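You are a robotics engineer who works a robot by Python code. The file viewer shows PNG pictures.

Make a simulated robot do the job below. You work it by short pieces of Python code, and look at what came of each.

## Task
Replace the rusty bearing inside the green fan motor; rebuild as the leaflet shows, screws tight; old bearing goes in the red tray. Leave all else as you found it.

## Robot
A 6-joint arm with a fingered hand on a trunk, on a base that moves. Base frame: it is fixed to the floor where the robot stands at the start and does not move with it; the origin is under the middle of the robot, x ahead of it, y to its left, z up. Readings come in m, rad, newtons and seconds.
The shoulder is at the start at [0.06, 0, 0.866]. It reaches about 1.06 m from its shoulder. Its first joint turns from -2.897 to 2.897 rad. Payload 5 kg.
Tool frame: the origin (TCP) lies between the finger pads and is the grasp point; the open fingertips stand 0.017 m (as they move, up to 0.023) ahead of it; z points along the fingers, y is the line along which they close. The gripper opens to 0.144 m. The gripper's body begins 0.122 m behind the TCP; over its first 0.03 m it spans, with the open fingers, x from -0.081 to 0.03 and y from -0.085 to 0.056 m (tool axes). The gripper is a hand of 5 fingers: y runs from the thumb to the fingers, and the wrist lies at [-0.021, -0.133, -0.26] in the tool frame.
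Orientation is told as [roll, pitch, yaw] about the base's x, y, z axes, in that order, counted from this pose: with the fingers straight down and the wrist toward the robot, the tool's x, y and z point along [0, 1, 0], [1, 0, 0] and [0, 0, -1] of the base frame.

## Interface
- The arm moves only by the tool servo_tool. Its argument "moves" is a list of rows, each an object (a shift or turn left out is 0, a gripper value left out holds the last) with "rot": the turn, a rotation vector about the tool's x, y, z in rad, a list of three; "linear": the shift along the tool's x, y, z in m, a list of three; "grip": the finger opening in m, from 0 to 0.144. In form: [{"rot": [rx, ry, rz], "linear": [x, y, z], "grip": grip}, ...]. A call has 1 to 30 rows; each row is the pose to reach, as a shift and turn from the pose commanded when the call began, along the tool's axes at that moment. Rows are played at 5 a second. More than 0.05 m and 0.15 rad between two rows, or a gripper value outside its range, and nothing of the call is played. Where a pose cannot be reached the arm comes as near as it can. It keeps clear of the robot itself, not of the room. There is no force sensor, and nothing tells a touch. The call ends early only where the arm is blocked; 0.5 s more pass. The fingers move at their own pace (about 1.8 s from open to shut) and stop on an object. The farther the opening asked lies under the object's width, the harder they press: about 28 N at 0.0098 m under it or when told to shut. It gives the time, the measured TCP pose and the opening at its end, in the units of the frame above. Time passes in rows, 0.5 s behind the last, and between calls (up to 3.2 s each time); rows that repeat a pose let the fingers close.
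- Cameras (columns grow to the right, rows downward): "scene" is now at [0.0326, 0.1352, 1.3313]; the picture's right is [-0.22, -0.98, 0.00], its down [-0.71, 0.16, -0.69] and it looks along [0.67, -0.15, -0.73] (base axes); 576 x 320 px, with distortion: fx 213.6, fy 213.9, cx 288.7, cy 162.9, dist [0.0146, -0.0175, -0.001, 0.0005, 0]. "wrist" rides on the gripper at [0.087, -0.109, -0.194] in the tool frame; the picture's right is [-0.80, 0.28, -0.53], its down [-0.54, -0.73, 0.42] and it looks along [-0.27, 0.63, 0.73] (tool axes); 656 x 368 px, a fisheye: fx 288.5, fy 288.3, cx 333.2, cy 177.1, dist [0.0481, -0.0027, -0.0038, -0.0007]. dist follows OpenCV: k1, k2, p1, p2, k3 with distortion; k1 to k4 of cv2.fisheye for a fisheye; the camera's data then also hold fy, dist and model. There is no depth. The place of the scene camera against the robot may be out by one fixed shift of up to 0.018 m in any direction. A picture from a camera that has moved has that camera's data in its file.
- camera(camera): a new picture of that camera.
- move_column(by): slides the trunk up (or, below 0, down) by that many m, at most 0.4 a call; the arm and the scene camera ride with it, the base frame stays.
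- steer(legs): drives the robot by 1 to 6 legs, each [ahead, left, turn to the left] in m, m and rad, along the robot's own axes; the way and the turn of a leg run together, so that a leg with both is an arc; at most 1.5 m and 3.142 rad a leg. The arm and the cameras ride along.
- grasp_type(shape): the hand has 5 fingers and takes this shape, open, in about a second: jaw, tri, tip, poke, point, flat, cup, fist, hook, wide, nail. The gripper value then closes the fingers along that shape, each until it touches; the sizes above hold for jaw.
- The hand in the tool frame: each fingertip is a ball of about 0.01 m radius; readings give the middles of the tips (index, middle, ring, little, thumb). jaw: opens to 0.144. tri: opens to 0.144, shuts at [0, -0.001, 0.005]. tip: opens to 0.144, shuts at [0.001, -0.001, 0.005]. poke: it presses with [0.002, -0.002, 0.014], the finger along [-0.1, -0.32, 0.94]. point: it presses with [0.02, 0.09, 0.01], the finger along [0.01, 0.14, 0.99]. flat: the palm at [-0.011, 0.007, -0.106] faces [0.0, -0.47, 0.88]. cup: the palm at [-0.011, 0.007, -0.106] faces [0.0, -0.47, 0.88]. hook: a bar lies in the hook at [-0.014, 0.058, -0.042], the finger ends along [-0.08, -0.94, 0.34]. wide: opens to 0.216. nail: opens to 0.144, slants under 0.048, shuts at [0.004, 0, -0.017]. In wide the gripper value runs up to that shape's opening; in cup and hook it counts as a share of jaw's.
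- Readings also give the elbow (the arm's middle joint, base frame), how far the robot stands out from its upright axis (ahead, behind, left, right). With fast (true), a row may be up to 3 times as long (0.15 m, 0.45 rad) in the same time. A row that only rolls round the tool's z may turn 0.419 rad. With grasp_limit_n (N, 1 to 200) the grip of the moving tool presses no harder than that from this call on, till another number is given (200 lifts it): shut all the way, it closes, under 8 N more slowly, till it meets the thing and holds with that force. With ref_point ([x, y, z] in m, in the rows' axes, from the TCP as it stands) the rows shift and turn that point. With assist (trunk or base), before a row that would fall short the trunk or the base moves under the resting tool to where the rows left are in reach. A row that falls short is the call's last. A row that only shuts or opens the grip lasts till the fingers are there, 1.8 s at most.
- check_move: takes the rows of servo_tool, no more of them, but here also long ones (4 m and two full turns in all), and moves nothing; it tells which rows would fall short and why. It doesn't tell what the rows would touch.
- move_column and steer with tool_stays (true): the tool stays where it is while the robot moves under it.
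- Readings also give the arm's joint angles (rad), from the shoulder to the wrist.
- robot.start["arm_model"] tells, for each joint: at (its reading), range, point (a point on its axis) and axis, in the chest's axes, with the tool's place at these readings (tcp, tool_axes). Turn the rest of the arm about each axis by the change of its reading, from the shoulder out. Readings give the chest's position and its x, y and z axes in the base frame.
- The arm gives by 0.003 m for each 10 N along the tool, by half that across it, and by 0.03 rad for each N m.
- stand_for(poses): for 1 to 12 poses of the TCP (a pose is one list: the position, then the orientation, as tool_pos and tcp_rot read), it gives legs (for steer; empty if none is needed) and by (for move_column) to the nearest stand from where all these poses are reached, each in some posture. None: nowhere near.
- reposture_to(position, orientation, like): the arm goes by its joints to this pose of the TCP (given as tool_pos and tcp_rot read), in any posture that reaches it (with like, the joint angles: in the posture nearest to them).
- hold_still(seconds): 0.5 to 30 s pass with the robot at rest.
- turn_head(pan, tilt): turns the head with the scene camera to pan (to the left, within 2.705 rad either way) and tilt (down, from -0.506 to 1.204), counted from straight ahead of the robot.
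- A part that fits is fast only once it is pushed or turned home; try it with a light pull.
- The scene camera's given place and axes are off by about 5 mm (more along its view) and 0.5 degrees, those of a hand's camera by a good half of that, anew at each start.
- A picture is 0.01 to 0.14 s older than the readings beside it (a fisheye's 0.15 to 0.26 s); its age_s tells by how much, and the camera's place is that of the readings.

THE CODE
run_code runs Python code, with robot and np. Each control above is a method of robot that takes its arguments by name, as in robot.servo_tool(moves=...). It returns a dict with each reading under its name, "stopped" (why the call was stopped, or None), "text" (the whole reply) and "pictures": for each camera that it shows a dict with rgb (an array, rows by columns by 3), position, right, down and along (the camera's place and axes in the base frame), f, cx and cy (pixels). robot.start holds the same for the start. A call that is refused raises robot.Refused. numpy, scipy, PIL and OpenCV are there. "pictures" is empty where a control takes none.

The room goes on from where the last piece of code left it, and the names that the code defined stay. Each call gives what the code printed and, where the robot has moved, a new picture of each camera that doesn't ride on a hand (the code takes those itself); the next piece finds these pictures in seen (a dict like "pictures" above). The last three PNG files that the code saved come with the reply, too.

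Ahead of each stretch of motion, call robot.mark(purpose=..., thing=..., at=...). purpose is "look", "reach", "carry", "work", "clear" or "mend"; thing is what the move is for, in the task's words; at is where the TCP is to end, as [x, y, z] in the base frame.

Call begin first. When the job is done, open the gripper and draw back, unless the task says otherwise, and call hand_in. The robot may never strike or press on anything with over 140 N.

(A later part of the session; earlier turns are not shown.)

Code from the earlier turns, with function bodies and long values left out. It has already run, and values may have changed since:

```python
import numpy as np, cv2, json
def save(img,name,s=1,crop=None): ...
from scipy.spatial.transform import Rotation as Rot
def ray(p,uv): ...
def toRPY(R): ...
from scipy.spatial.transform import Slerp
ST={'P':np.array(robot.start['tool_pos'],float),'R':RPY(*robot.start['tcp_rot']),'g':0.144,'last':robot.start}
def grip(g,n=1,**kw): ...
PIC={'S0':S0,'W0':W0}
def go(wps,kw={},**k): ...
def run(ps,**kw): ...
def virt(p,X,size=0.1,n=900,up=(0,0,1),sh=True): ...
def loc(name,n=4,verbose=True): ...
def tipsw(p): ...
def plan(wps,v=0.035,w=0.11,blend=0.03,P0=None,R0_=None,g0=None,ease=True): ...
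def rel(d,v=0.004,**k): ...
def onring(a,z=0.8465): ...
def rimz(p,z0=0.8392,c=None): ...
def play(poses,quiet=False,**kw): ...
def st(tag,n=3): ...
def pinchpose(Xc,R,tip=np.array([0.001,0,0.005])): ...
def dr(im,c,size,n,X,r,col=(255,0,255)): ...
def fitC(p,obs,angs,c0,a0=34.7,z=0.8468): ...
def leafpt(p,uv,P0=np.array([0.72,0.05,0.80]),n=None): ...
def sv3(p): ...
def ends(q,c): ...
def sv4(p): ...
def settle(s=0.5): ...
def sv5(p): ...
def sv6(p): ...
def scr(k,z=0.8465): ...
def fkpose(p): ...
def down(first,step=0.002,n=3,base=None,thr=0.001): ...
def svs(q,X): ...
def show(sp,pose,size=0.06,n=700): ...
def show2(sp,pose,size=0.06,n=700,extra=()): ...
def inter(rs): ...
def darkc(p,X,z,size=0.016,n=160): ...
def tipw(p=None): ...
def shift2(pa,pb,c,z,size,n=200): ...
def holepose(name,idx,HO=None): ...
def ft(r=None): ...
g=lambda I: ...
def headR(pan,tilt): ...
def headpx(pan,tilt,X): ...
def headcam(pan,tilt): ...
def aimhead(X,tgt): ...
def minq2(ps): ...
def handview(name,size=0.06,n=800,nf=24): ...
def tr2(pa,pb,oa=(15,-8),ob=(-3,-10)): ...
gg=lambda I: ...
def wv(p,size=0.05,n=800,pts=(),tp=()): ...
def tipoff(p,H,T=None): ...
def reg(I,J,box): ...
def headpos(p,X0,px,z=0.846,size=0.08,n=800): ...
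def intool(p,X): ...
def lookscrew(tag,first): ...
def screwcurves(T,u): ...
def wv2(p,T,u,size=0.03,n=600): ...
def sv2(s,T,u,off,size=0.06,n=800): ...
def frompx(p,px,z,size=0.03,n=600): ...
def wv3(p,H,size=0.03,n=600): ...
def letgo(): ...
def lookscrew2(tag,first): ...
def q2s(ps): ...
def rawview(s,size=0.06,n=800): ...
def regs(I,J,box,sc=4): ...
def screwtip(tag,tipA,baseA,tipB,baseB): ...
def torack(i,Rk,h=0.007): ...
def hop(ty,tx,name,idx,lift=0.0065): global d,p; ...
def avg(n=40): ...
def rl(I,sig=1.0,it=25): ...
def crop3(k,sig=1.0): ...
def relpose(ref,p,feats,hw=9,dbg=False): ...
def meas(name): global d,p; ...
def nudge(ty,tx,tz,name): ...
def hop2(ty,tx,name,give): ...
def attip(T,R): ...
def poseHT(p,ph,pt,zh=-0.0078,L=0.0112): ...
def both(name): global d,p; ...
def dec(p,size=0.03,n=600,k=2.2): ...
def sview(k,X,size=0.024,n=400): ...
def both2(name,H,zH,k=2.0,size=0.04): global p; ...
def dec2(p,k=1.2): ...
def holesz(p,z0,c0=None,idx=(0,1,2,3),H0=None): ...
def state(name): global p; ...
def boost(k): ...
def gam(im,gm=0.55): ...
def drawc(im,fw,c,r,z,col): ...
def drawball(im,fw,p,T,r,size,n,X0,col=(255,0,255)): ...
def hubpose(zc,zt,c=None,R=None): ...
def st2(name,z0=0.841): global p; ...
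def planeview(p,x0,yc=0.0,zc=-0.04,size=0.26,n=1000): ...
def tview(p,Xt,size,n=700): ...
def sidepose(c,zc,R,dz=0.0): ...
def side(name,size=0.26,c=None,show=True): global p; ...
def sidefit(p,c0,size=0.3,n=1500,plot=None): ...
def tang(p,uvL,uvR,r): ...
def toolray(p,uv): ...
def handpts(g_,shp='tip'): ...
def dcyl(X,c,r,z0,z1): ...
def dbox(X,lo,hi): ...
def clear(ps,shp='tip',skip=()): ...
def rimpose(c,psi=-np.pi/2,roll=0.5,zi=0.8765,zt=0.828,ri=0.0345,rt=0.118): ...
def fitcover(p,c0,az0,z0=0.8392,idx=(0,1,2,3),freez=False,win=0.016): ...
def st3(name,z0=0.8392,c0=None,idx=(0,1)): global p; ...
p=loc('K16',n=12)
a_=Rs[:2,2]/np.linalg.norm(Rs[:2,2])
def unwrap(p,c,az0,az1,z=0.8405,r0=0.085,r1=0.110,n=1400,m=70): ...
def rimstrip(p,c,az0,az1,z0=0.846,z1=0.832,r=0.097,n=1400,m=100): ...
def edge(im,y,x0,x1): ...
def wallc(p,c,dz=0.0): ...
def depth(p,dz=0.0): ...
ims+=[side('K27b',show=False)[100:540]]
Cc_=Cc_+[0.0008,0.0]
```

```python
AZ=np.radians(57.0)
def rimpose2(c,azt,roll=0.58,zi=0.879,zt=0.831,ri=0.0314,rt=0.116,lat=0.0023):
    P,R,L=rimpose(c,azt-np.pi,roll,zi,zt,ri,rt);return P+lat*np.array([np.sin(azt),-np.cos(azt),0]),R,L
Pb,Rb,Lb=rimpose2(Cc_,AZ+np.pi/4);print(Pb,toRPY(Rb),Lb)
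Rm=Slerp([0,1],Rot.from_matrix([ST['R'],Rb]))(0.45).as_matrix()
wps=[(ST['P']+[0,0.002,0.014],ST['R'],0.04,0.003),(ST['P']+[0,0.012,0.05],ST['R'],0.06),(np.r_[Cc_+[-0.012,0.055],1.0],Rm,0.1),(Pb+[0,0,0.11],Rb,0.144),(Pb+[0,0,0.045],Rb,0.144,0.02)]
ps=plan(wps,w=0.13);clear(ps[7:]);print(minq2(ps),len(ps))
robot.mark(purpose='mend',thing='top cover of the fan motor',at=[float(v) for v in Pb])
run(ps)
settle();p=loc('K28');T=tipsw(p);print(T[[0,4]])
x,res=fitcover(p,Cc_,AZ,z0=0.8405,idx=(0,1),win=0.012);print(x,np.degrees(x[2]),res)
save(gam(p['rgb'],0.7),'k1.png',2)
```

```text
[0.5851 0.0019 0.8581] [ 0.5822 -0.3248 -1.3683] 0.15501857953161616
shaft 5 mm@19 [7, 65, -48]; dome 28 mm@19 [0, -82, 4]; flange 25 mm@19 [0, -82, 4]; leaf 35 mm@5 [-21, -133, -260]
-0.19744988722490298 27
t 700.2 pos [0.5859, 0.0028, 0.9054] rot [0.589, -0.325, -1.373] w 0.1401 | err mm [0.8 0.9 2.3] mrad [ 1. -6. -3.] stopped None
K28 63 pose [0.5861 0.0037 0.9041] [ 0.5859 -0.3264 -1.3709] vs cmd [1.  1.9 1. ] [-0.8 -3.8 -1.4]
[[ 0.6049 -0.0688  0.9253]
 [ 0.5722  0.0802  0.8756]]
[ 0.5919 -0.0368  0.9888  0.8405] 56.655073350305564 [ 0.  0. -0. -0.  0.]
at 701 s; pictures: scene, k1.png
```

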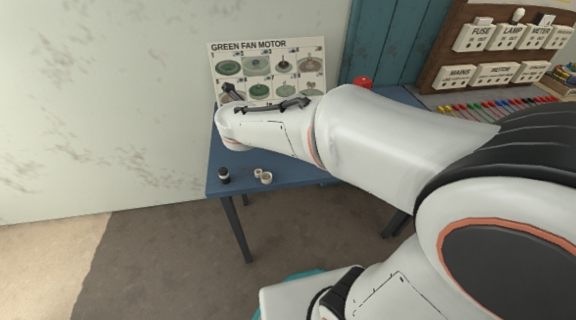

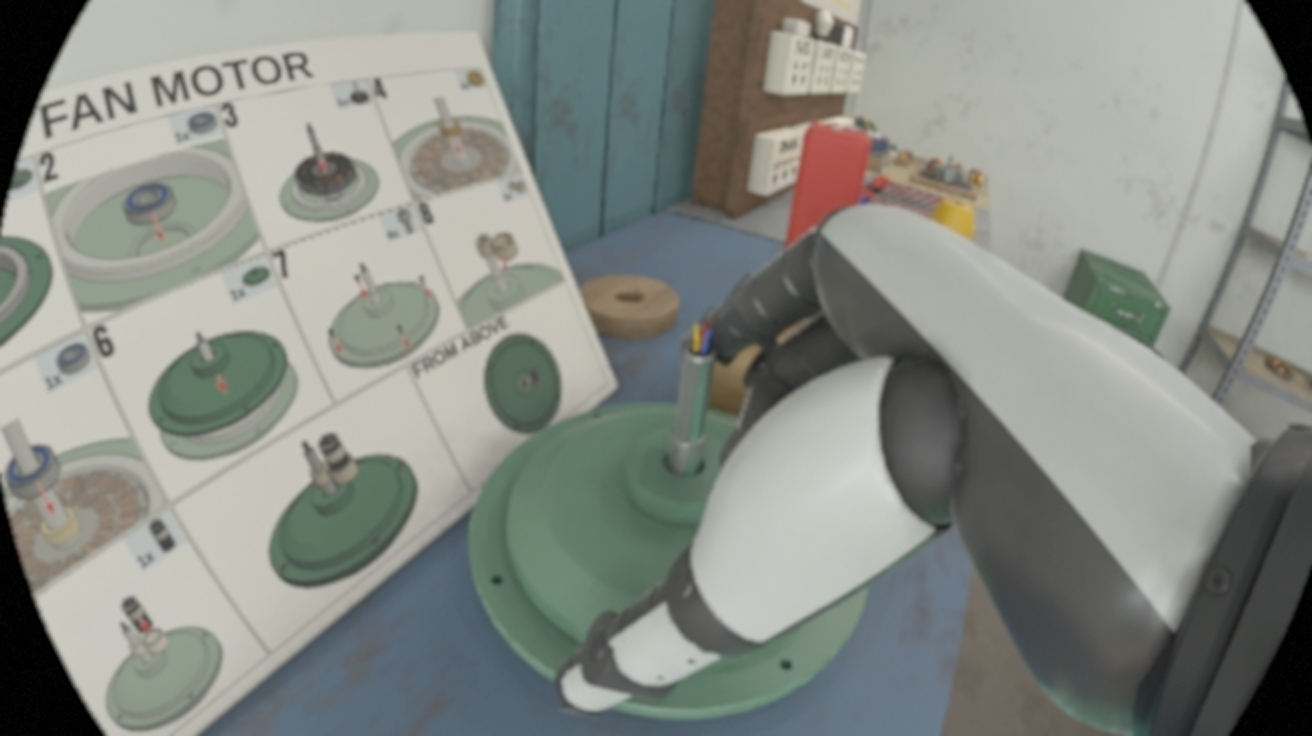

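```python
Cc_=np.array([0.5919,-0.0368]);AZ=np.radians(56.7)
azt=AZ+np.pi/4
Pb,Rb,Lb=rimpose2(Cc_,azt)
off=p['pose'][0]-ST['P'];dRo=p['pose'][1]@ST['R'].T
Pc=Pb-off;Rc=dRo.T@Rb
robot.mark(purpose='reach',thing='top cover of the fan motor',at=[float(v) for v in Pb])
go([(Pc+[0,0,0.025],Rc,None,0.01),(Pc,Rc,None,0.005)],blend=0.003)
def st4(name):
    global p
    settle();p=loc(name,verbose=False);T=tipsw(p)[[0,4]]
    er=np.array([np.cos(azt),np.sin(azt)]);el=np.array([np.sin(azt),-np.cos(azt)])
    print(name,'give',np.round((p['pose'][0]-ST['P']-off)*1000,1),'rot',np.round(Rot.from_matrix(p['pose'][1]@ST['R'].T@dRo.T).as_rotvec()*1000,1),'tips(r,lat,z)',np.round(np.c_[(T[:,:2]-Cc_)@er,(T[:,:2]-Cc_)@el,T[:,2]]*1000,1).tolist(),'w',ST['last']['gripper_width'],'tool',np.round(p['tips'][[0,4]]*1000,1).tolist())
    c=np.r_[Cc_+0.045*er,0.86];im,b,fw=virt(p,c,0.22,900);im=np.ascontiguousarray(gam(im,0.7))
    drawc(im,fw,Cc_,0.0265,0.8817,(255,255,0));drawc(im,fw,Cc_,0.1074,0.8405,(0,255,255));drawc(im,fw,Cc_+0.097*np.array([np.cos(AZ),np.sin(AZ)]),0.005,0.8405,(255,0,0))
    return im
im0=st4('K29')
play([(ST['P'],ST['R'],0.12)]*3,grasp_limit_n=5)
im1=st4('K30');st4('K30b');save(np.hstack([im0,im1]),'k1.png')
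```

```text
t 703.3 pos [0.5807, 0.005, 0.8588] rot [0.58, -0.325, -1.372] w 0.1364 | err mm [-1.2  1.8  1.7] mrad [-1. -2. -1.] stopped None
K29 give [-0.9 -0.2 -0.2] rot [5.9 0.7 0.1] tips(r,lat,z) [[-34.2, 1.2, 879.3], [120.7, 0.9, 829.9]] w 0.135 tool [[0.4, 79.9, 4.8], [0.2, -82.7, 2.6]]
t 707.7 pos [0.5811, 0.004, 0.8605] rot [0.583, -0.322, -1.376] w 0.1322 | err mm [-0.8  0.8  3.4] mrad [ 2. -4. -4.] stopped None
K30 give [-1.1 -0.8  0.8] rot [ 4.3 -1.1 -2.9] tips(r,lat,z) [[-33.1, 0.1, 879.5], [113.3, 1.8, 830.4]] w 0.1333 tool [[-0.3, 78.0, 4.9], [-0.4, -76.4, 5.3]]
K30b give [-1.2 -0.9  0.9] rot [ 3.3 -2.  -4. ] tips(r,lat,z) [[-33.1, -0.1, 879.6], [113.2, 1.8, 830.4]] w 0.1333 tool [[-0.3, 78.0, 4.9], [-0.4, -76.4, 5.3]]
at 709 s; pictures: scene, k1.png
```

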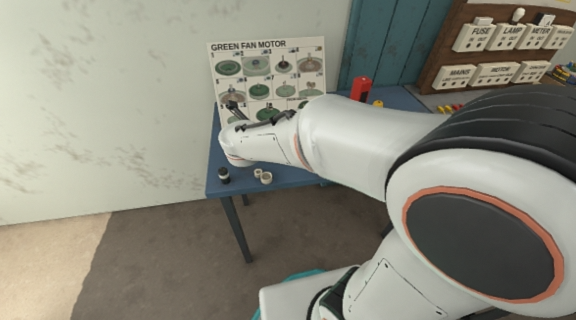

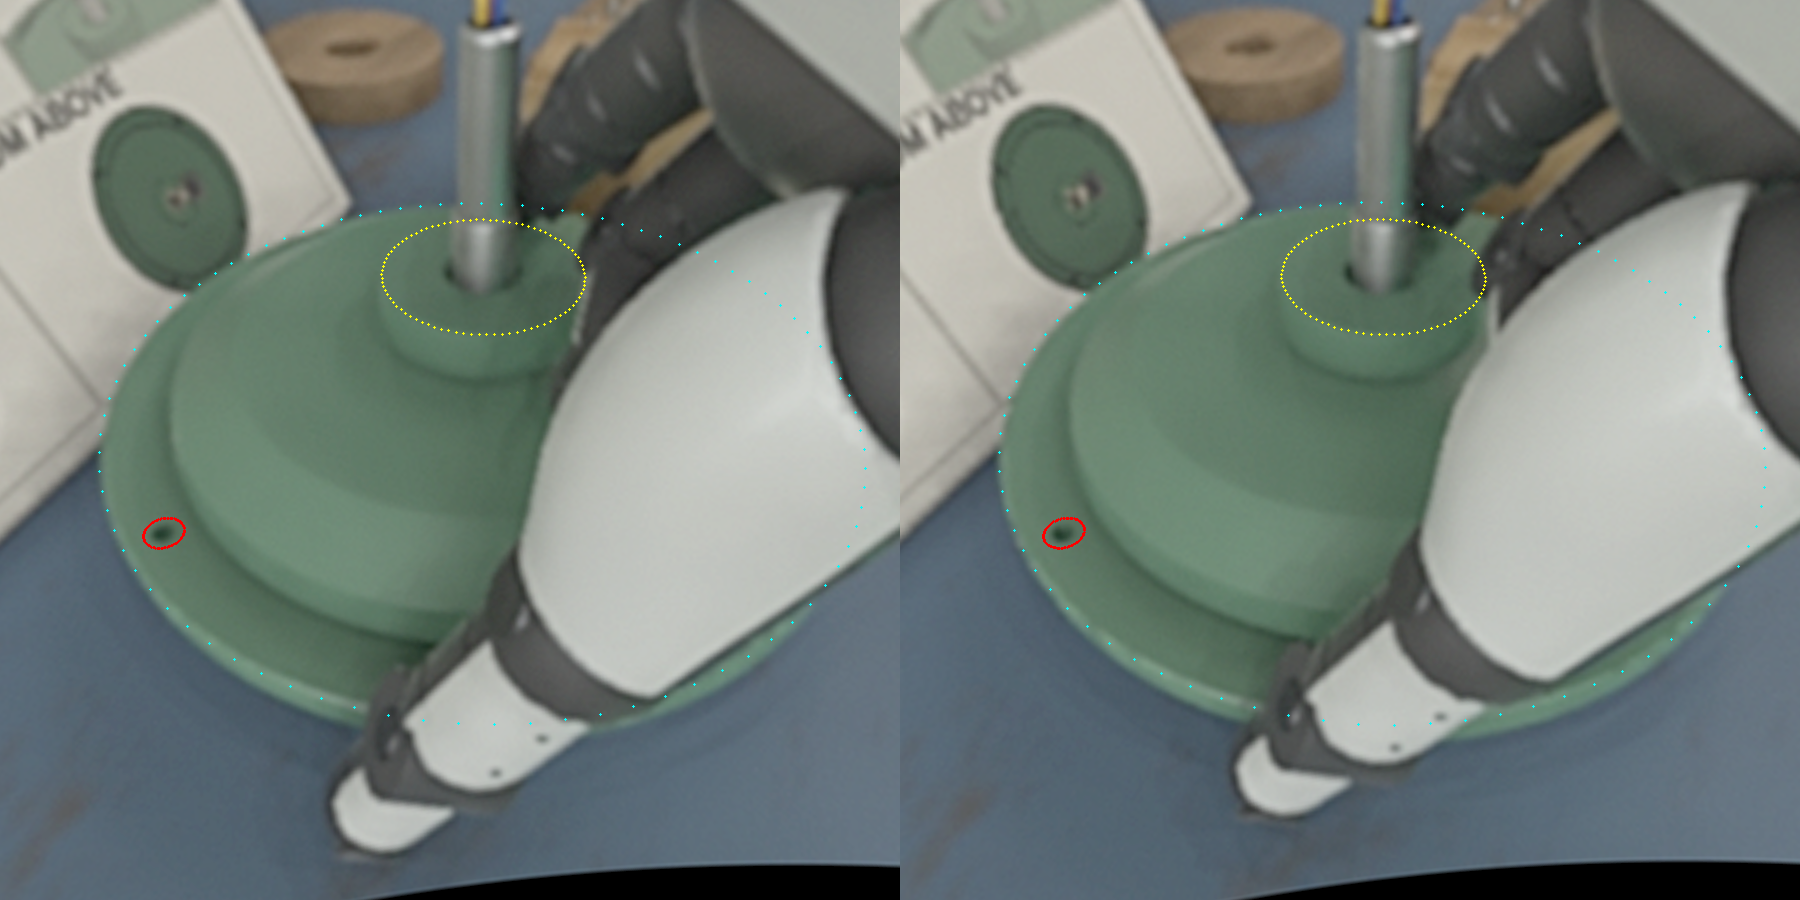

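```python
def coverpose(p,x0=None,show=False):
    """shift of the cover from its visible hole and hub hole, against the shaft"""
    h=darkc(p,np.r_[Cc_+0.097*np.array([np.cos(AZ),np.sin(AZ)]),0.8405],0.8405,0.014)
    return np.round((h[:2]-Cc_-0.097*np.array([np.cos(AZ),np.sin(AZ)]))*1000,1)
def about(X,rv,d=(0,0,0)):
    Q=Rot.from_rotvec(rv).as_matrix();return X+Q@(ST['P']-X)+np.array(d),Q@ST['R']
er=np.array([np.cos(azt),np.sin(azt),0]);el=np.array([np.sin(azt),-np.cos(azt),0])
I=ST['P']+ST['R']@np.array([0,0.078,0.005])
P1,R1=about(I,el*0.024,el*0.001)
print((P1+R1@np.array([0,-0.076,0.004]))-(ST['P']+ST['R']@np.array([0,-0.076,0.004])))
robot.mark(purpose='reach',thing='top cover of the fan motor',at=[float(v) for v in P1])
go([(P1,R1)],v=0.001)
ims=[st4('K31')];print(coverpose(PIC['K30b']),coverpose(p))
play([(ST['P'],ST['R'],0.12)],grasp_limit_n=14)
ims.append(st4('K32'));print(coverpose(p))
save(np.hstack(ims),'k1.png')
```

```text
[0.0008 0.0013 0.0035]
t 709.8 pos [0.5821, 0.0036, 0.8609] rot [0.581, -0.299, -1.381] w 0.1317 | err mm [-0.7 -0.3  2. ] mrad [ 1. -2. -9.] stopped None
K31 give [-1.3 -1.7  0.4] rot [ 1.4 -0.5 -5.3] tips(r,lat,z) [[-32.5, -0.1, 878.7], [113.5, 2.5, 834.0]] w 0.1317 tool [[-0.9, 76.5, 4.7], [-0.1, -76.2, 4.8]]
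[0.2 0.5] [0.1 0.4]
t 711.0 pos [0.5818, 0.0035, 0.8613] rot [0.583, -0.297, -1.382] w 0.1321 | err mm [-1.  -0.4  2.4] mrad [  3.  -4. -10.] stopped None
K32 give [-1.5 -1.9  0.7] rot [ 3.4 -1.5 -7.1] tips(r,lat,z) [[-32.6, 0.7, 878.9], [112.0, 3.4, 834.9]] w 0.132 tool [[0.1, 76.4, 5.2], [0.8, -74.7, 5.2]]
[0.  0.6]
at 711 s; pictures: scene, k1.png
```

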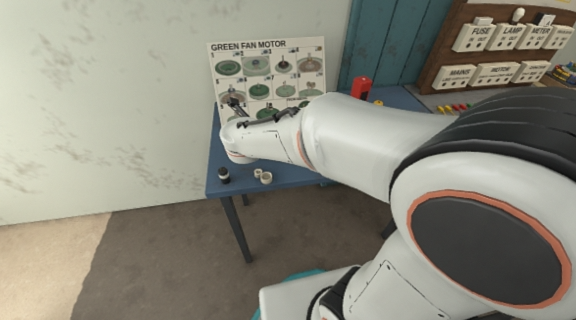

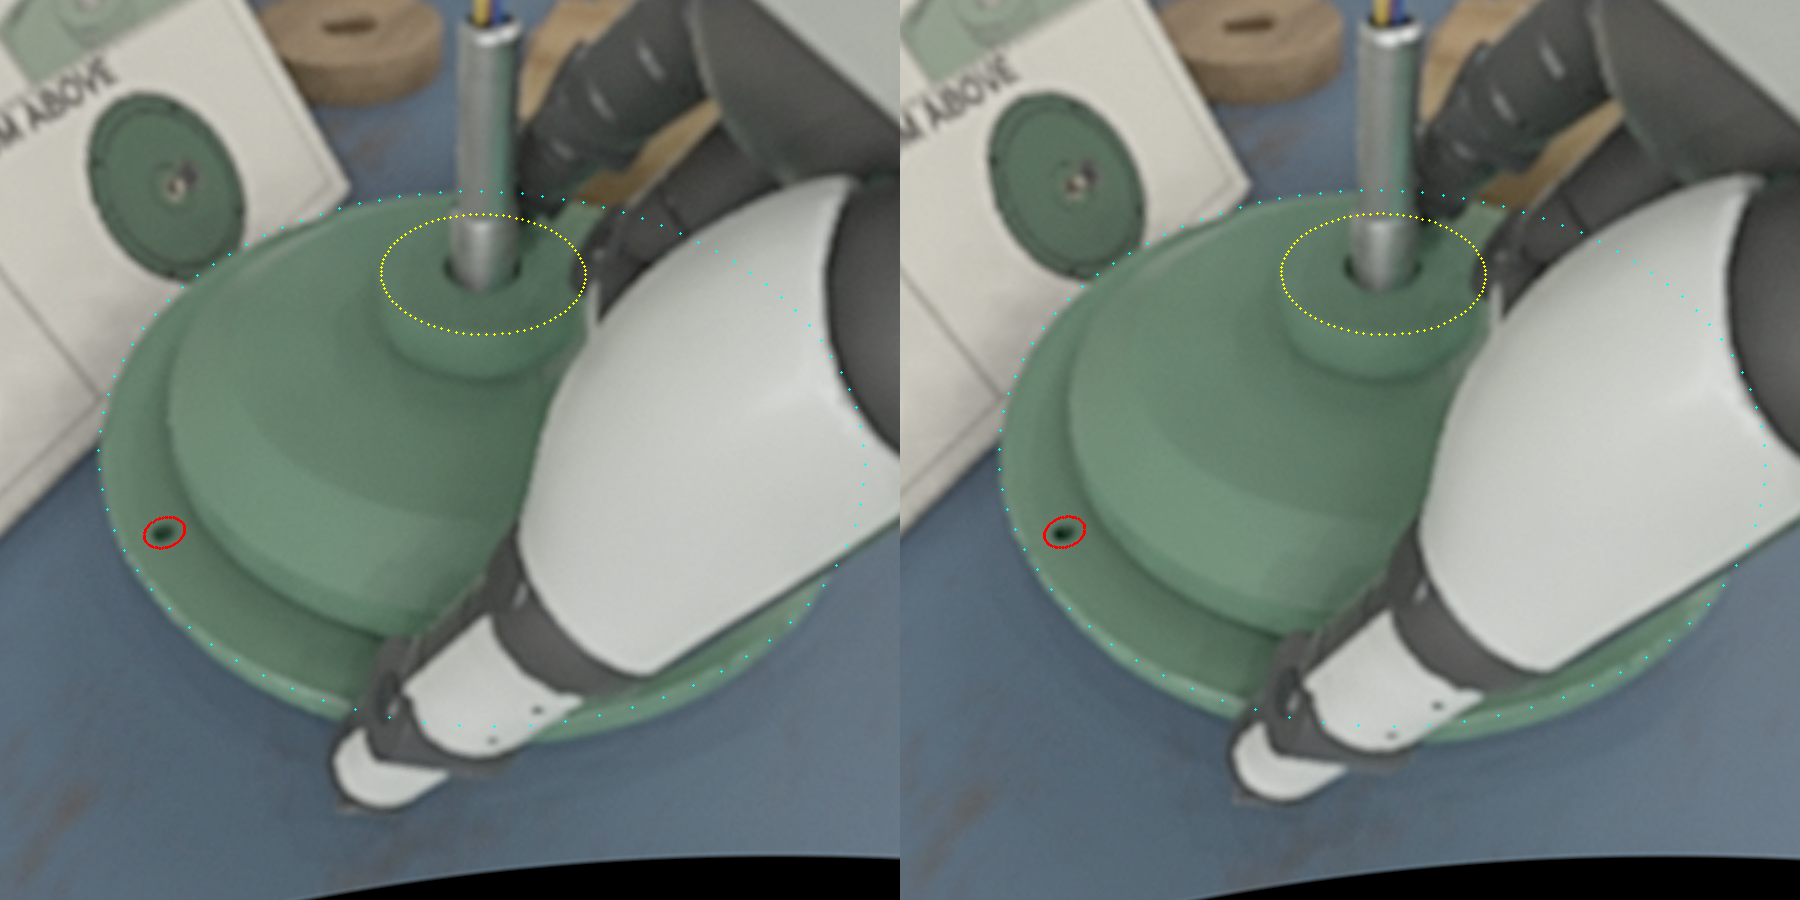

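```python
play([(ST['P'],ST['R'],0.12)],grasp_limit_n=22)
ims=[st4('K33')];print(coverpose(p))
if p['tips'][0,1]-p['tips'][4,1]>0.147:
    robot.mark(purpose='carry',thing='top cover of the fan motor',at=[float(v) for v in ST['P']+[0,0,0.0025]])
    play([(ST['P']+[0,0,0.0025],ST['R'],None)])
    ims.append(st4('K34'));print(coverpose(p))
save(np.hstack(ims),'k1.png')
```

```text
t 712.1 pos [0.5816, 0.003, 0.8619] rot [0.583, -0.295, -1.384] w 0.1321 | err mm [-1.2 -0.9  3. ] mrad [  5.  -4. -12.] stopped None
K33 give [-1.5 -2.   1.3] rot [ 6.7 -0.9 -8. ] tips(r,lat,z) [[-31.0, -0.6, 877.9], [112.0, 3.5, 835.7]] w 0.1322 tool [[-1.4, 74.4, 5.1], [0.8, -74.7, 5.2]]
[0.1 0.3]
t 713.2 pos [0.5819, 0.002, 0.8642] rot [0.584, -0.289, -1.385] w 0.1321 | err mm [-0.9 -1.9  2.8] mrad [ 11.  -3. -12.] stopped None
K34 give [-1.6 -2.2  0.3] rot [ 11.2   1.  -10.8] tips(r,lat,z) [[-31.0, -0.9, 879.4], [111.9, 3.5, 837.6]] w 0.1321 tool [[-1.1, 74.3, 4.8], [0.8, -74.7, 5.2]]
[0.3 0.3]
at 714 s; pictures: scene, k1.png
```

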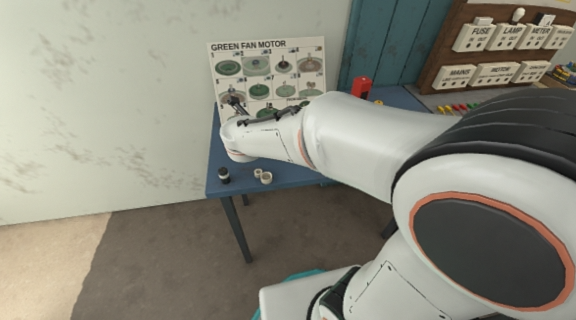

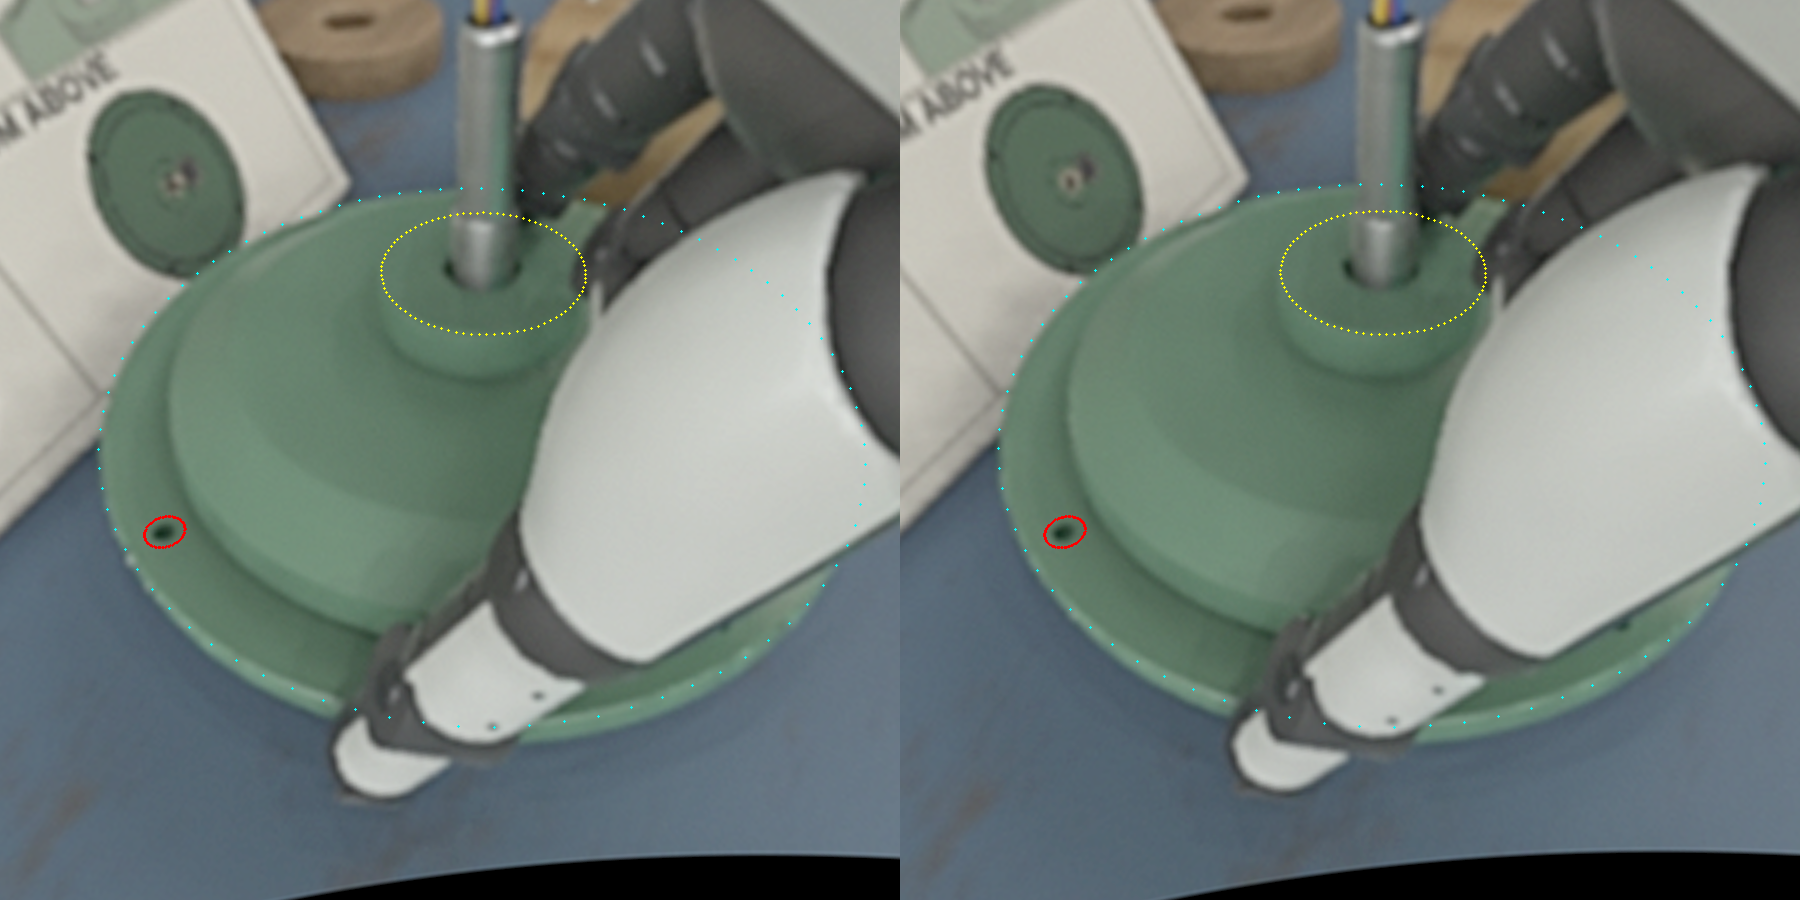

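```python
def tipsvis(p):
    """where the thumb is in the tool frame does not change here; report world tips from the camera pose with fixed tool tips"""
    T=p['pose'][0]+np.array([[-0.0011,0.0743,0.005],[0.0008,-0.0747,0.0052]])@p['pose'][1].T
    return np.round(np.c_[(T[:,:2]-Cc_)@er[:2],(T[:,:2]-Cc_)@el[:2],T[:,2]]*1000,2).tolist()
print(tipsvis(PIC['K33']),tipsvis(PIC['K34']))
robot.mark(purpose='mend',thing='top cover of the fan motor',at=[float(v) for v in ST['P']+[0,0,-0.005]])
ims=[]
for i in range(3):
    I=ST['P']+ST['R']@np.array([0,0.075,0.005]);P1,R1=about(I,-el*0.010,[0,0,-0.001])
    play([(P1,R1,None)],quiet=True)
    ims.append(st4('K35_%d'%i));print('   ',tipsvis(p),coverpose(p))
save(np.hstack([ims[0],ims[-1]]),'k1.png')
```

```text
[[-30.83, -0.45, 878.14], [111.96, 3.45, 835.74]] [[-31.08, -0.76, 879.28], [111.91, 3.51, 837.57]]
K35_0 give [-1.7 -2.4  2.3] rot [ 16.9  -1.6 -10.5] tips(r,lat,z) [[-31.1, -2.2, 879.3], [110.9, 4.0, 838.0]] w 0.1321 tool [[-2.4, 73.9, 4.8], [1.5, -74.1, 5.3]]
    [[-31.35, -1.02, 879.99], [111.44, 3.37, 837.58]] [0.5 0.4]
K35_1 give [-1.9 -2.2  3.8] rot [ 23.7   1.7 -11.1] tips(r,lat,z) [[-31.0, -2.4, 879.3], [110.9, 3.8, 837.6]] w 0.1321 tool [[-2.4, 73.9, 4.8], [1.5, -74.1, 5.3]]
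    [[-31.28, -1.19, 879.94], [111.38, 3.21, 837.15]] [0.5 0.6]
K35_2 give [-2.  -1.8  5. ] rot [25.8 -2.1 -4.7] tips(r,lat,z) [[-30.7, -2.0, 879.4], [111.1, 4.7, 837.4]] w 0.1321 tool [[-2.4, 73.9, 4.8], [3.0, -74.0, 5.2]]
    [[-30.89, -0.81, 880.06], [111.42, 2.88, 836.03]] [0.5 0.4]
at 717 s; pictures: scene, k1.png
```

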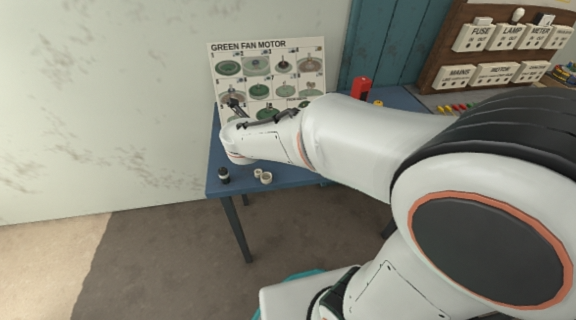

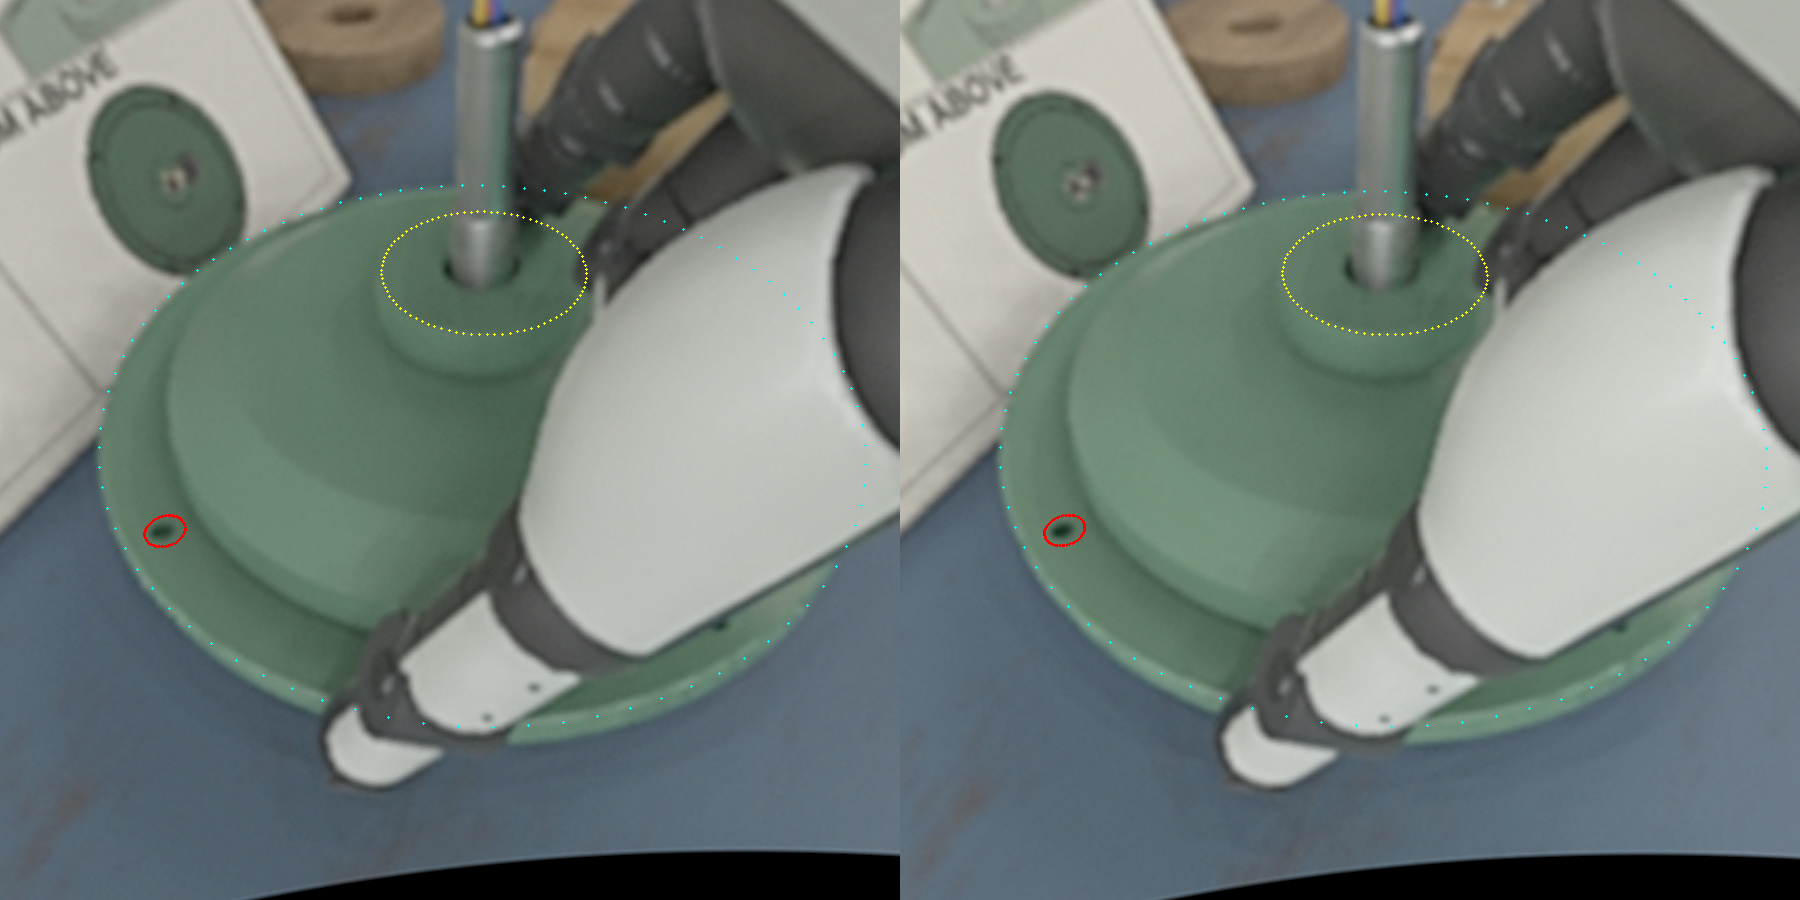

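```python
I=ST['P']+ST['R']@np.array([0,0.075,0.005]);P1,R1=about(I,el*0.018,[0,0,0.002])
robot.mark(purpose='work',thing='top cover of the fan motor',at=[float(v) for v in P1])
C3=np.r_[Cc_,0.86];ps=[]
for k in range(1,7):
    Q=Rot.from_rotvec([0,0,-0.02*k]).as_matrix();ps.append((C3+Q@(P1-C3),Q@R1,None))
play([(P1,R1,None)]+ps+[ps[-1]],grasp_limit_n=14)
azt-=0.12;er=np.array([np.cos(azt),np.sin(azt),0]);el=np.array([np.sin(azt),-np.cos(azt),0])
im=st4('K36');save(im,'k1.png')
ims=[gam(virt(PIC[k],np.r_[Cc_,0.952],0.04,360)[0],0.75) for k in ('K34','K36')];save(np.hstack(ims),'k2.png')
```

```text
t 718.2 pos [0.5876, 0.0036, 0.8647] rot [0.579, -0.297, -1.486] w 0.132 | err mm [-0.2 -0.8  5.2] mrad [14.  1.  5.] stopped None
K36 give [-1.9 -1.1  3. ] rot [15.1  2.6  6.3] tips(r,lat,z) [[-30.4, 0.7, 880.8], [111.9, 0.1, 837.1]] w 0.1312 tool [[-0.8, 74.6, 5.2], [-1.4, -74.3, 4.9]]
at 719 s; pictures: scene, k1.png, k2.png
```

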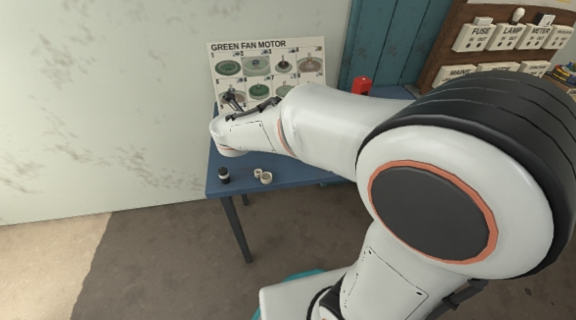

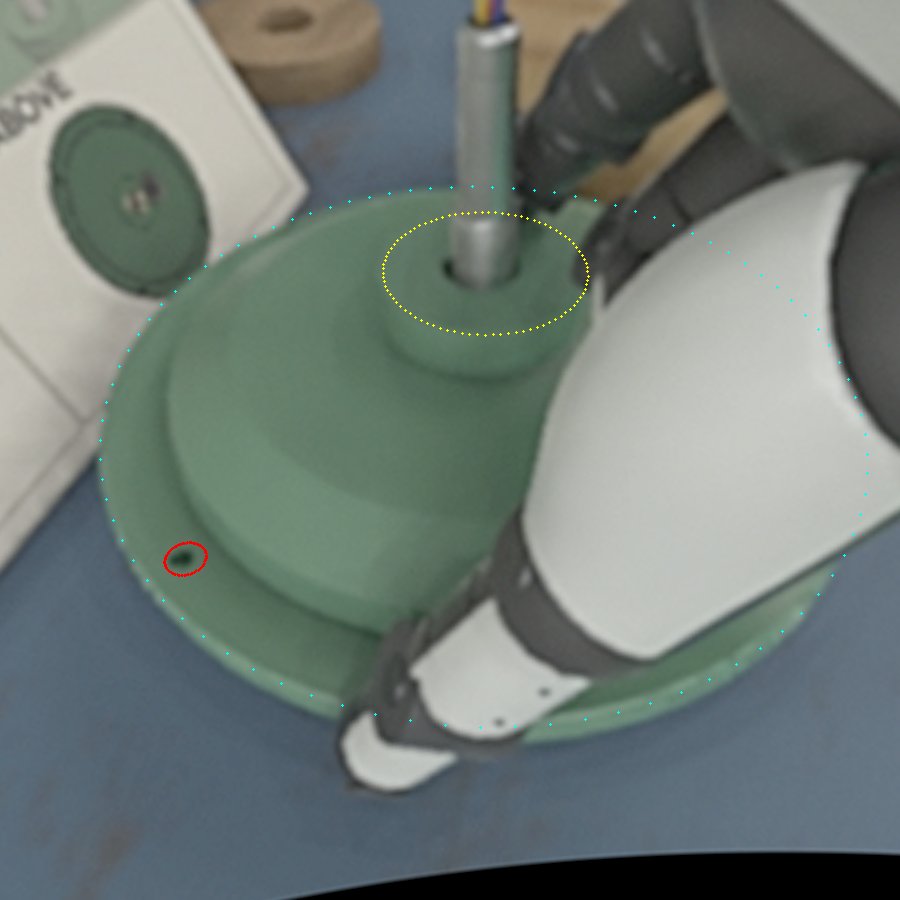

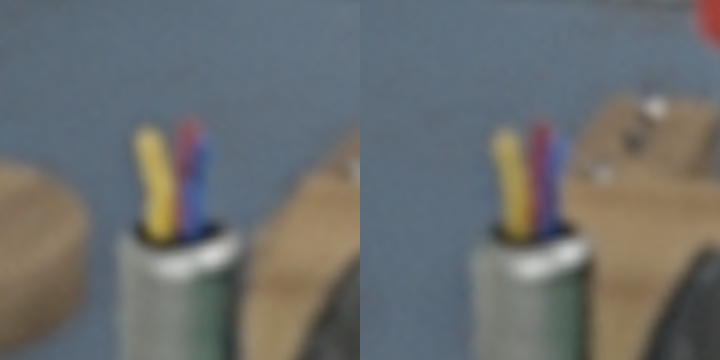

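```python
robot.mark(purpose='look',thing='rim of the top cover',at=[float(v) for v in ST['P']+[0,0,0.008]])
play([(ST['P']+[0,0,0.001],ST['R'],0.12)],grasp_limit_n=4,quiet=True)
ims=[]
for i in range(5):
    T=tipsw(p);I=T[0]-(p['pose'][0]-ST['P']);P1,R1=about(I,el*0.019)
    play([(P1,R1,None)],quiet=True)
    ims.append(st4('K37_%d'%i));print('    ',coverpose(p))
    if p['tips'][0,1]-p['tips'][4,1]<0.125: break
save(np.hstack([ims[0],ims[-1]]),'k1.png')
```

```text
K37_0 give [-0.8 -1.2  1.1] rot [5.1 4.  0.1] tips(r,lat,z) [[-31.6, 1.4, 880.9], [113.3, 2.6, 838.2]] w 0.1296 tool [[-0.7, 75.7, 5.2], [-0.3, -75.3, 5.2]]
     [0.8 0.3]
K37_1 give [-0.9 -1.4  1.3] rot [ 2.4 -2.4 -4.9] tips(r,lat,z) [[-31.2, 1.6, 882.1], [113.1, 2.8, 841.6]] w 0.1313 tool [[0.4, 75.4, 4.9], [-0.2, -74.4, 4.8]]
     [0.7 0.2]
K37_2 give [-0.8 -1.3  0.8] rot [ 0.5 -0.1 -2.6] tips(r,lat,z) [[-31.0, 1.9, 881.8], [112.5, 3.5, 843.1]] w 0.1308 tool [[0.4, 75.4, 4.9], [0.0, -73.2, 6.1]]
     [0.9 0.4]
K37_3 give [-0.8 -1.2  0.9] rot [ 2.8  0.1 -7. ] tips(r,lat,z) [[-31.0, 1.6, 881.7], [113.2, 3.9, 846.1]] w 0.1312 tool [[0.4, 75.4, 4.9], [0.0, -73.2, 6.1]]
     [0.8 0.3]
K37_4 give [-0.9 -2.1  0.8] rot [-0.1  2.1 -3.6] tips(r,lat,z) [[-31.8, 1.7, 881.8], [113.0, 3.4, 848.5]] w 0.1309 tool [[0.4, 75.4, 4.9], [0.0, -73.2, 6.1]]
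     [0.8 0.3]
at 727 s; pictures: scene, k1.png
```

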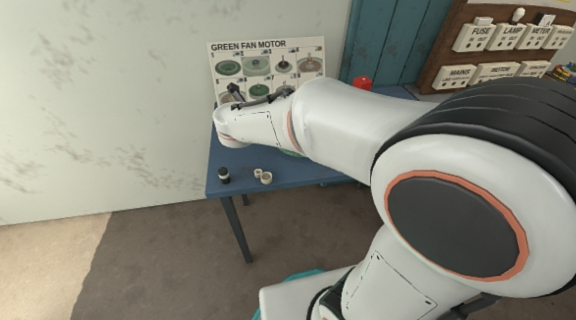

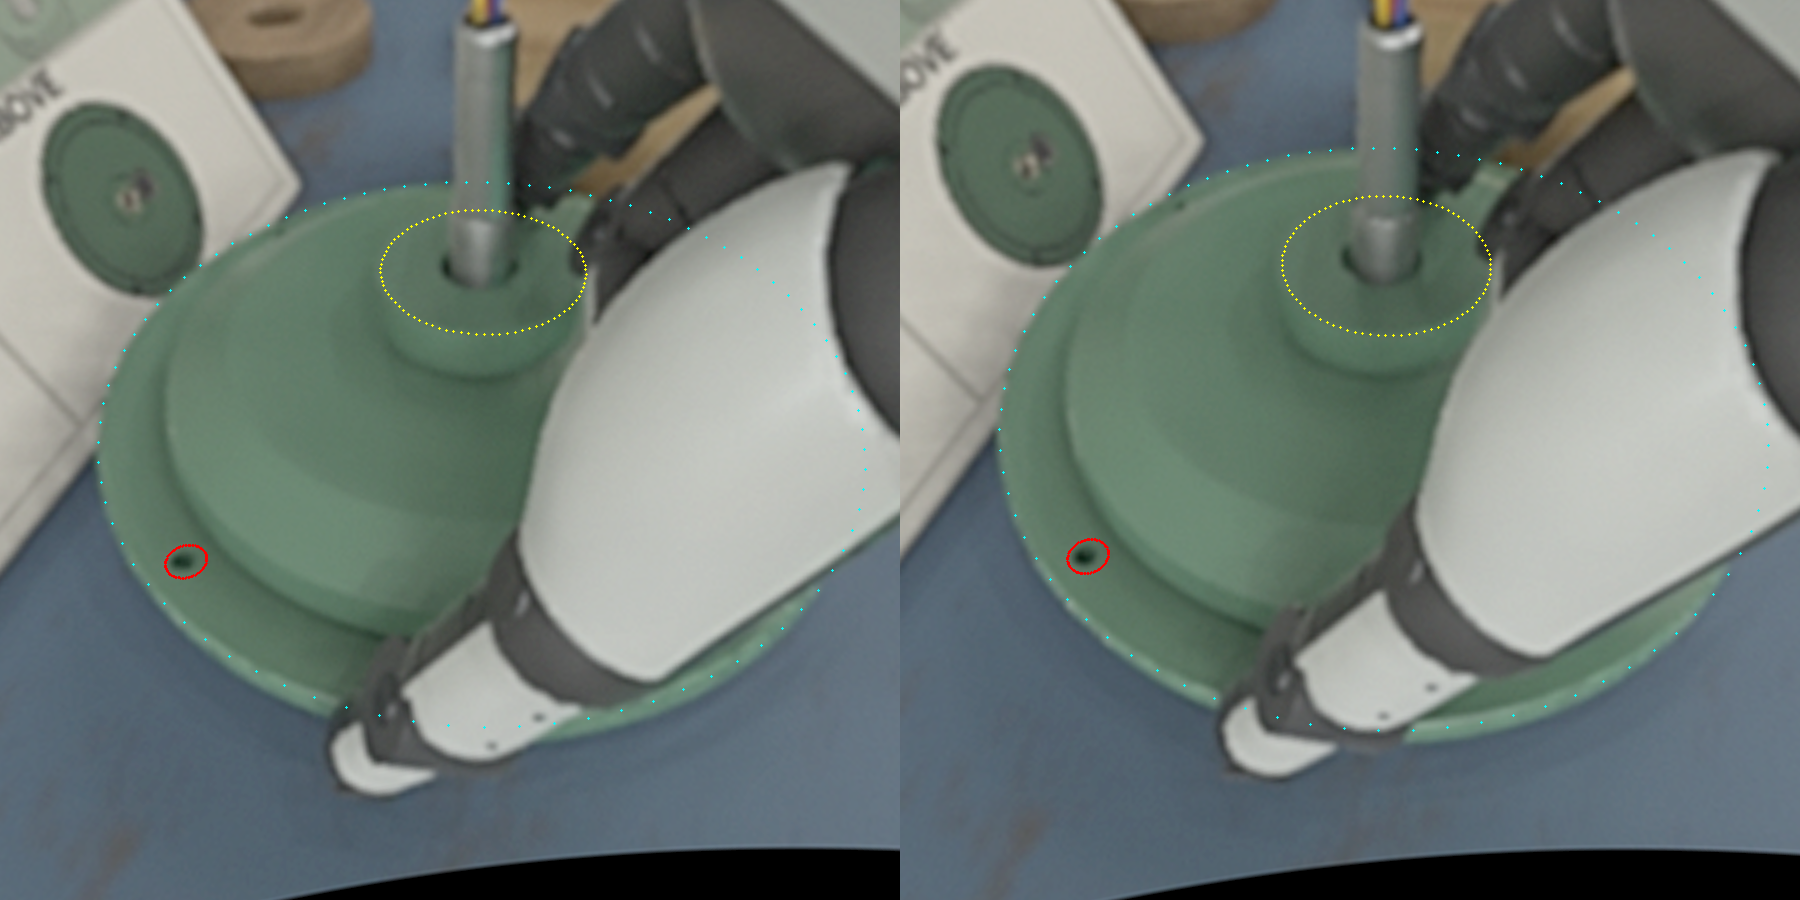

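```python
ims=[]
for i in range(3):
    play([(ST['P']-er*0.002,ST['R'],None)],quiet=True);settle(1.0)
    ims.append(st4('K38_%d'%i));print('    ',coverpose(p))
save(np.hstack([ims[0],ims[-1]]),'k1.png')
```

```text
K38_0 give [-1.  -1.2  1.2] rot [-0.   2.3 -3.5] tips(r,lat,z) [[-31.7, 1.2, 881.8], [111.9, 3.3, 848.9]] w 0.1308 tool [[0.0, 74.1, 4.7], [0.0, -73.2, 6.1]]
     [0.8 0.2]
K38_1 give [-1.4 -0.6  1.5] rot [-0.4  2.5 -2.6] tips(r,lat,z) [[-31.2, 1.4, 880.9], [110.5, 3.0, 849.2]] w 0.1304 tool [[-0.1, 72.0, 5.6], [0.0, -73.2, 6.1]]
     [0.8 0.4]
K38_2 give [-0.9 -0.6  1.3] rot [ 0.3  2.8 -1.2] tips(r,lat,z) [[-32.1, 2.2, 879.1], [108.5, 3.4, 849.0]] w 0.1301 tool [[-0.7, 70.6, 6.7], [0.0, -73.2, 6.1]]
     [0.8 0.4]
at 741 s; pictures: scene, k1.png
```

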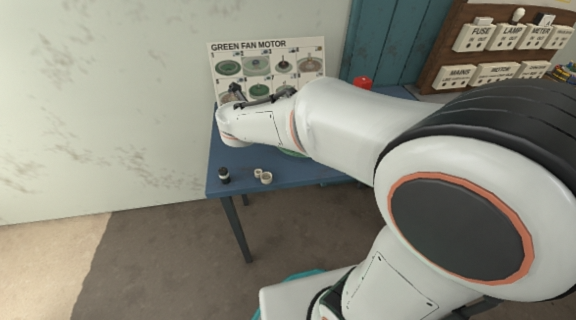

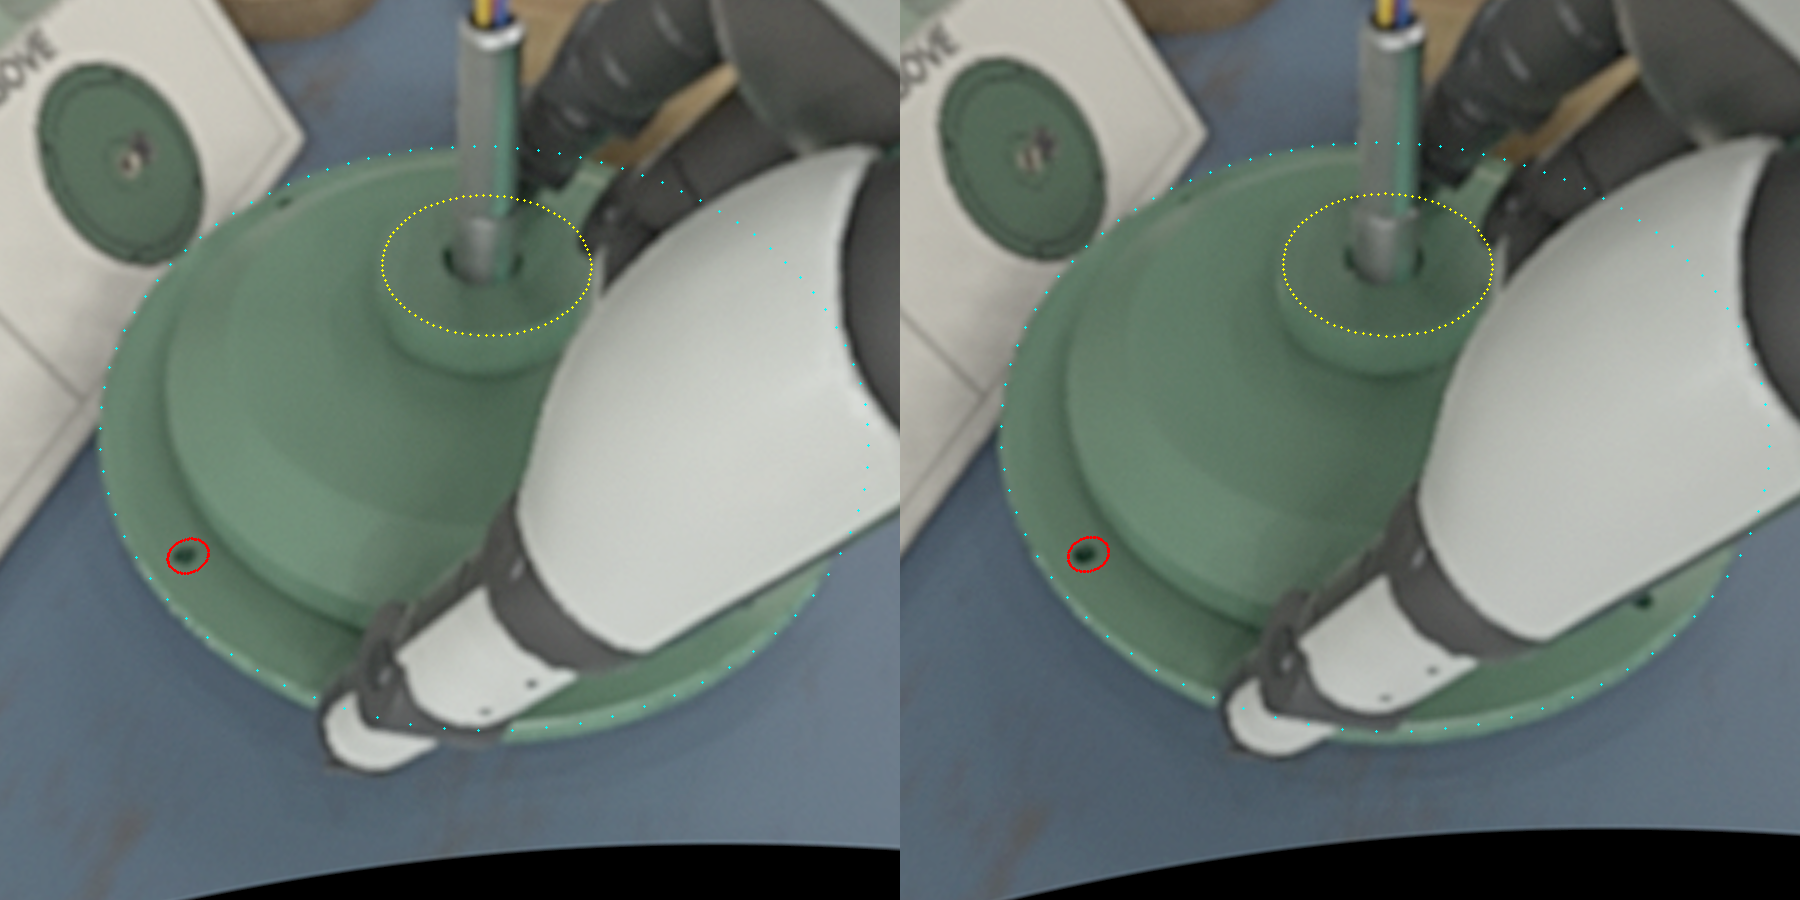

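```python
robot.mark(purpose='look',thing='wall of the top cover',at=[float(v) for v in ST['P']-er*0.015])
for i,d in enumerate([-er*0.005,-er*0.005+[0,0,0.001],-er*0.005,-er*0.003]):
    play([(ST['P']+d,ST['R'],None)],quiet=True)
    im=st4('K39_%d'%i);print('    ',coverpose(p))
    if p['tips'][4,1]<-0.0755: break
save(im,'k1.png')
```

```text
K39_0 give [0.  0.3 0.1] rot [4.6 3.8 2.1] tips(r,lat,z) [[-33.0, 3.4, 877.8], [105.3, 3.9, 849.0]] w 0.1279 tool [[-0.2, 67.4, 6.1], [0.4, -73.8, 5.2]]
     [0.7 0.3]
K39_1 give [-0.4  0.2  0.1] rot [4.9 4.7 1.8] tips(r,lat,z) [[-37.4, 3.1, 878.9], [98.7, 2.4, 851.2]] w 0.1188 tool [[0.1, 66.7, 5.9], [-0.1, -72.2, 3.9]]
     [ 0.5 -0.1]
K39_2 give [ 0.3  1.7 -0.2] rot [4.3 3.5 3.1] tips(r,lat,z) [[-44.6, 4.7, 879.5], [98.0, 3.4, 850.1]] w 0.1232 tool [[0.7, 70.5, 6.2], [0.0, -75.1, 4.1]]
     [ 0.4 -1.6]
K39_3 give [ 0.6  3.  -0.1] rot [6.1 4.2 3.8] tips(r,lat,z) [[-46.4, 5.2, 879.5], [97.3, 3.6, 850.6]] w 0.1216 tool [[0.7, 70.5, 6.2], [0.2, -76.0, 3.6]]
     [ 0.1 -2.1]
at 745 s; pictures: scene, k1.png
```

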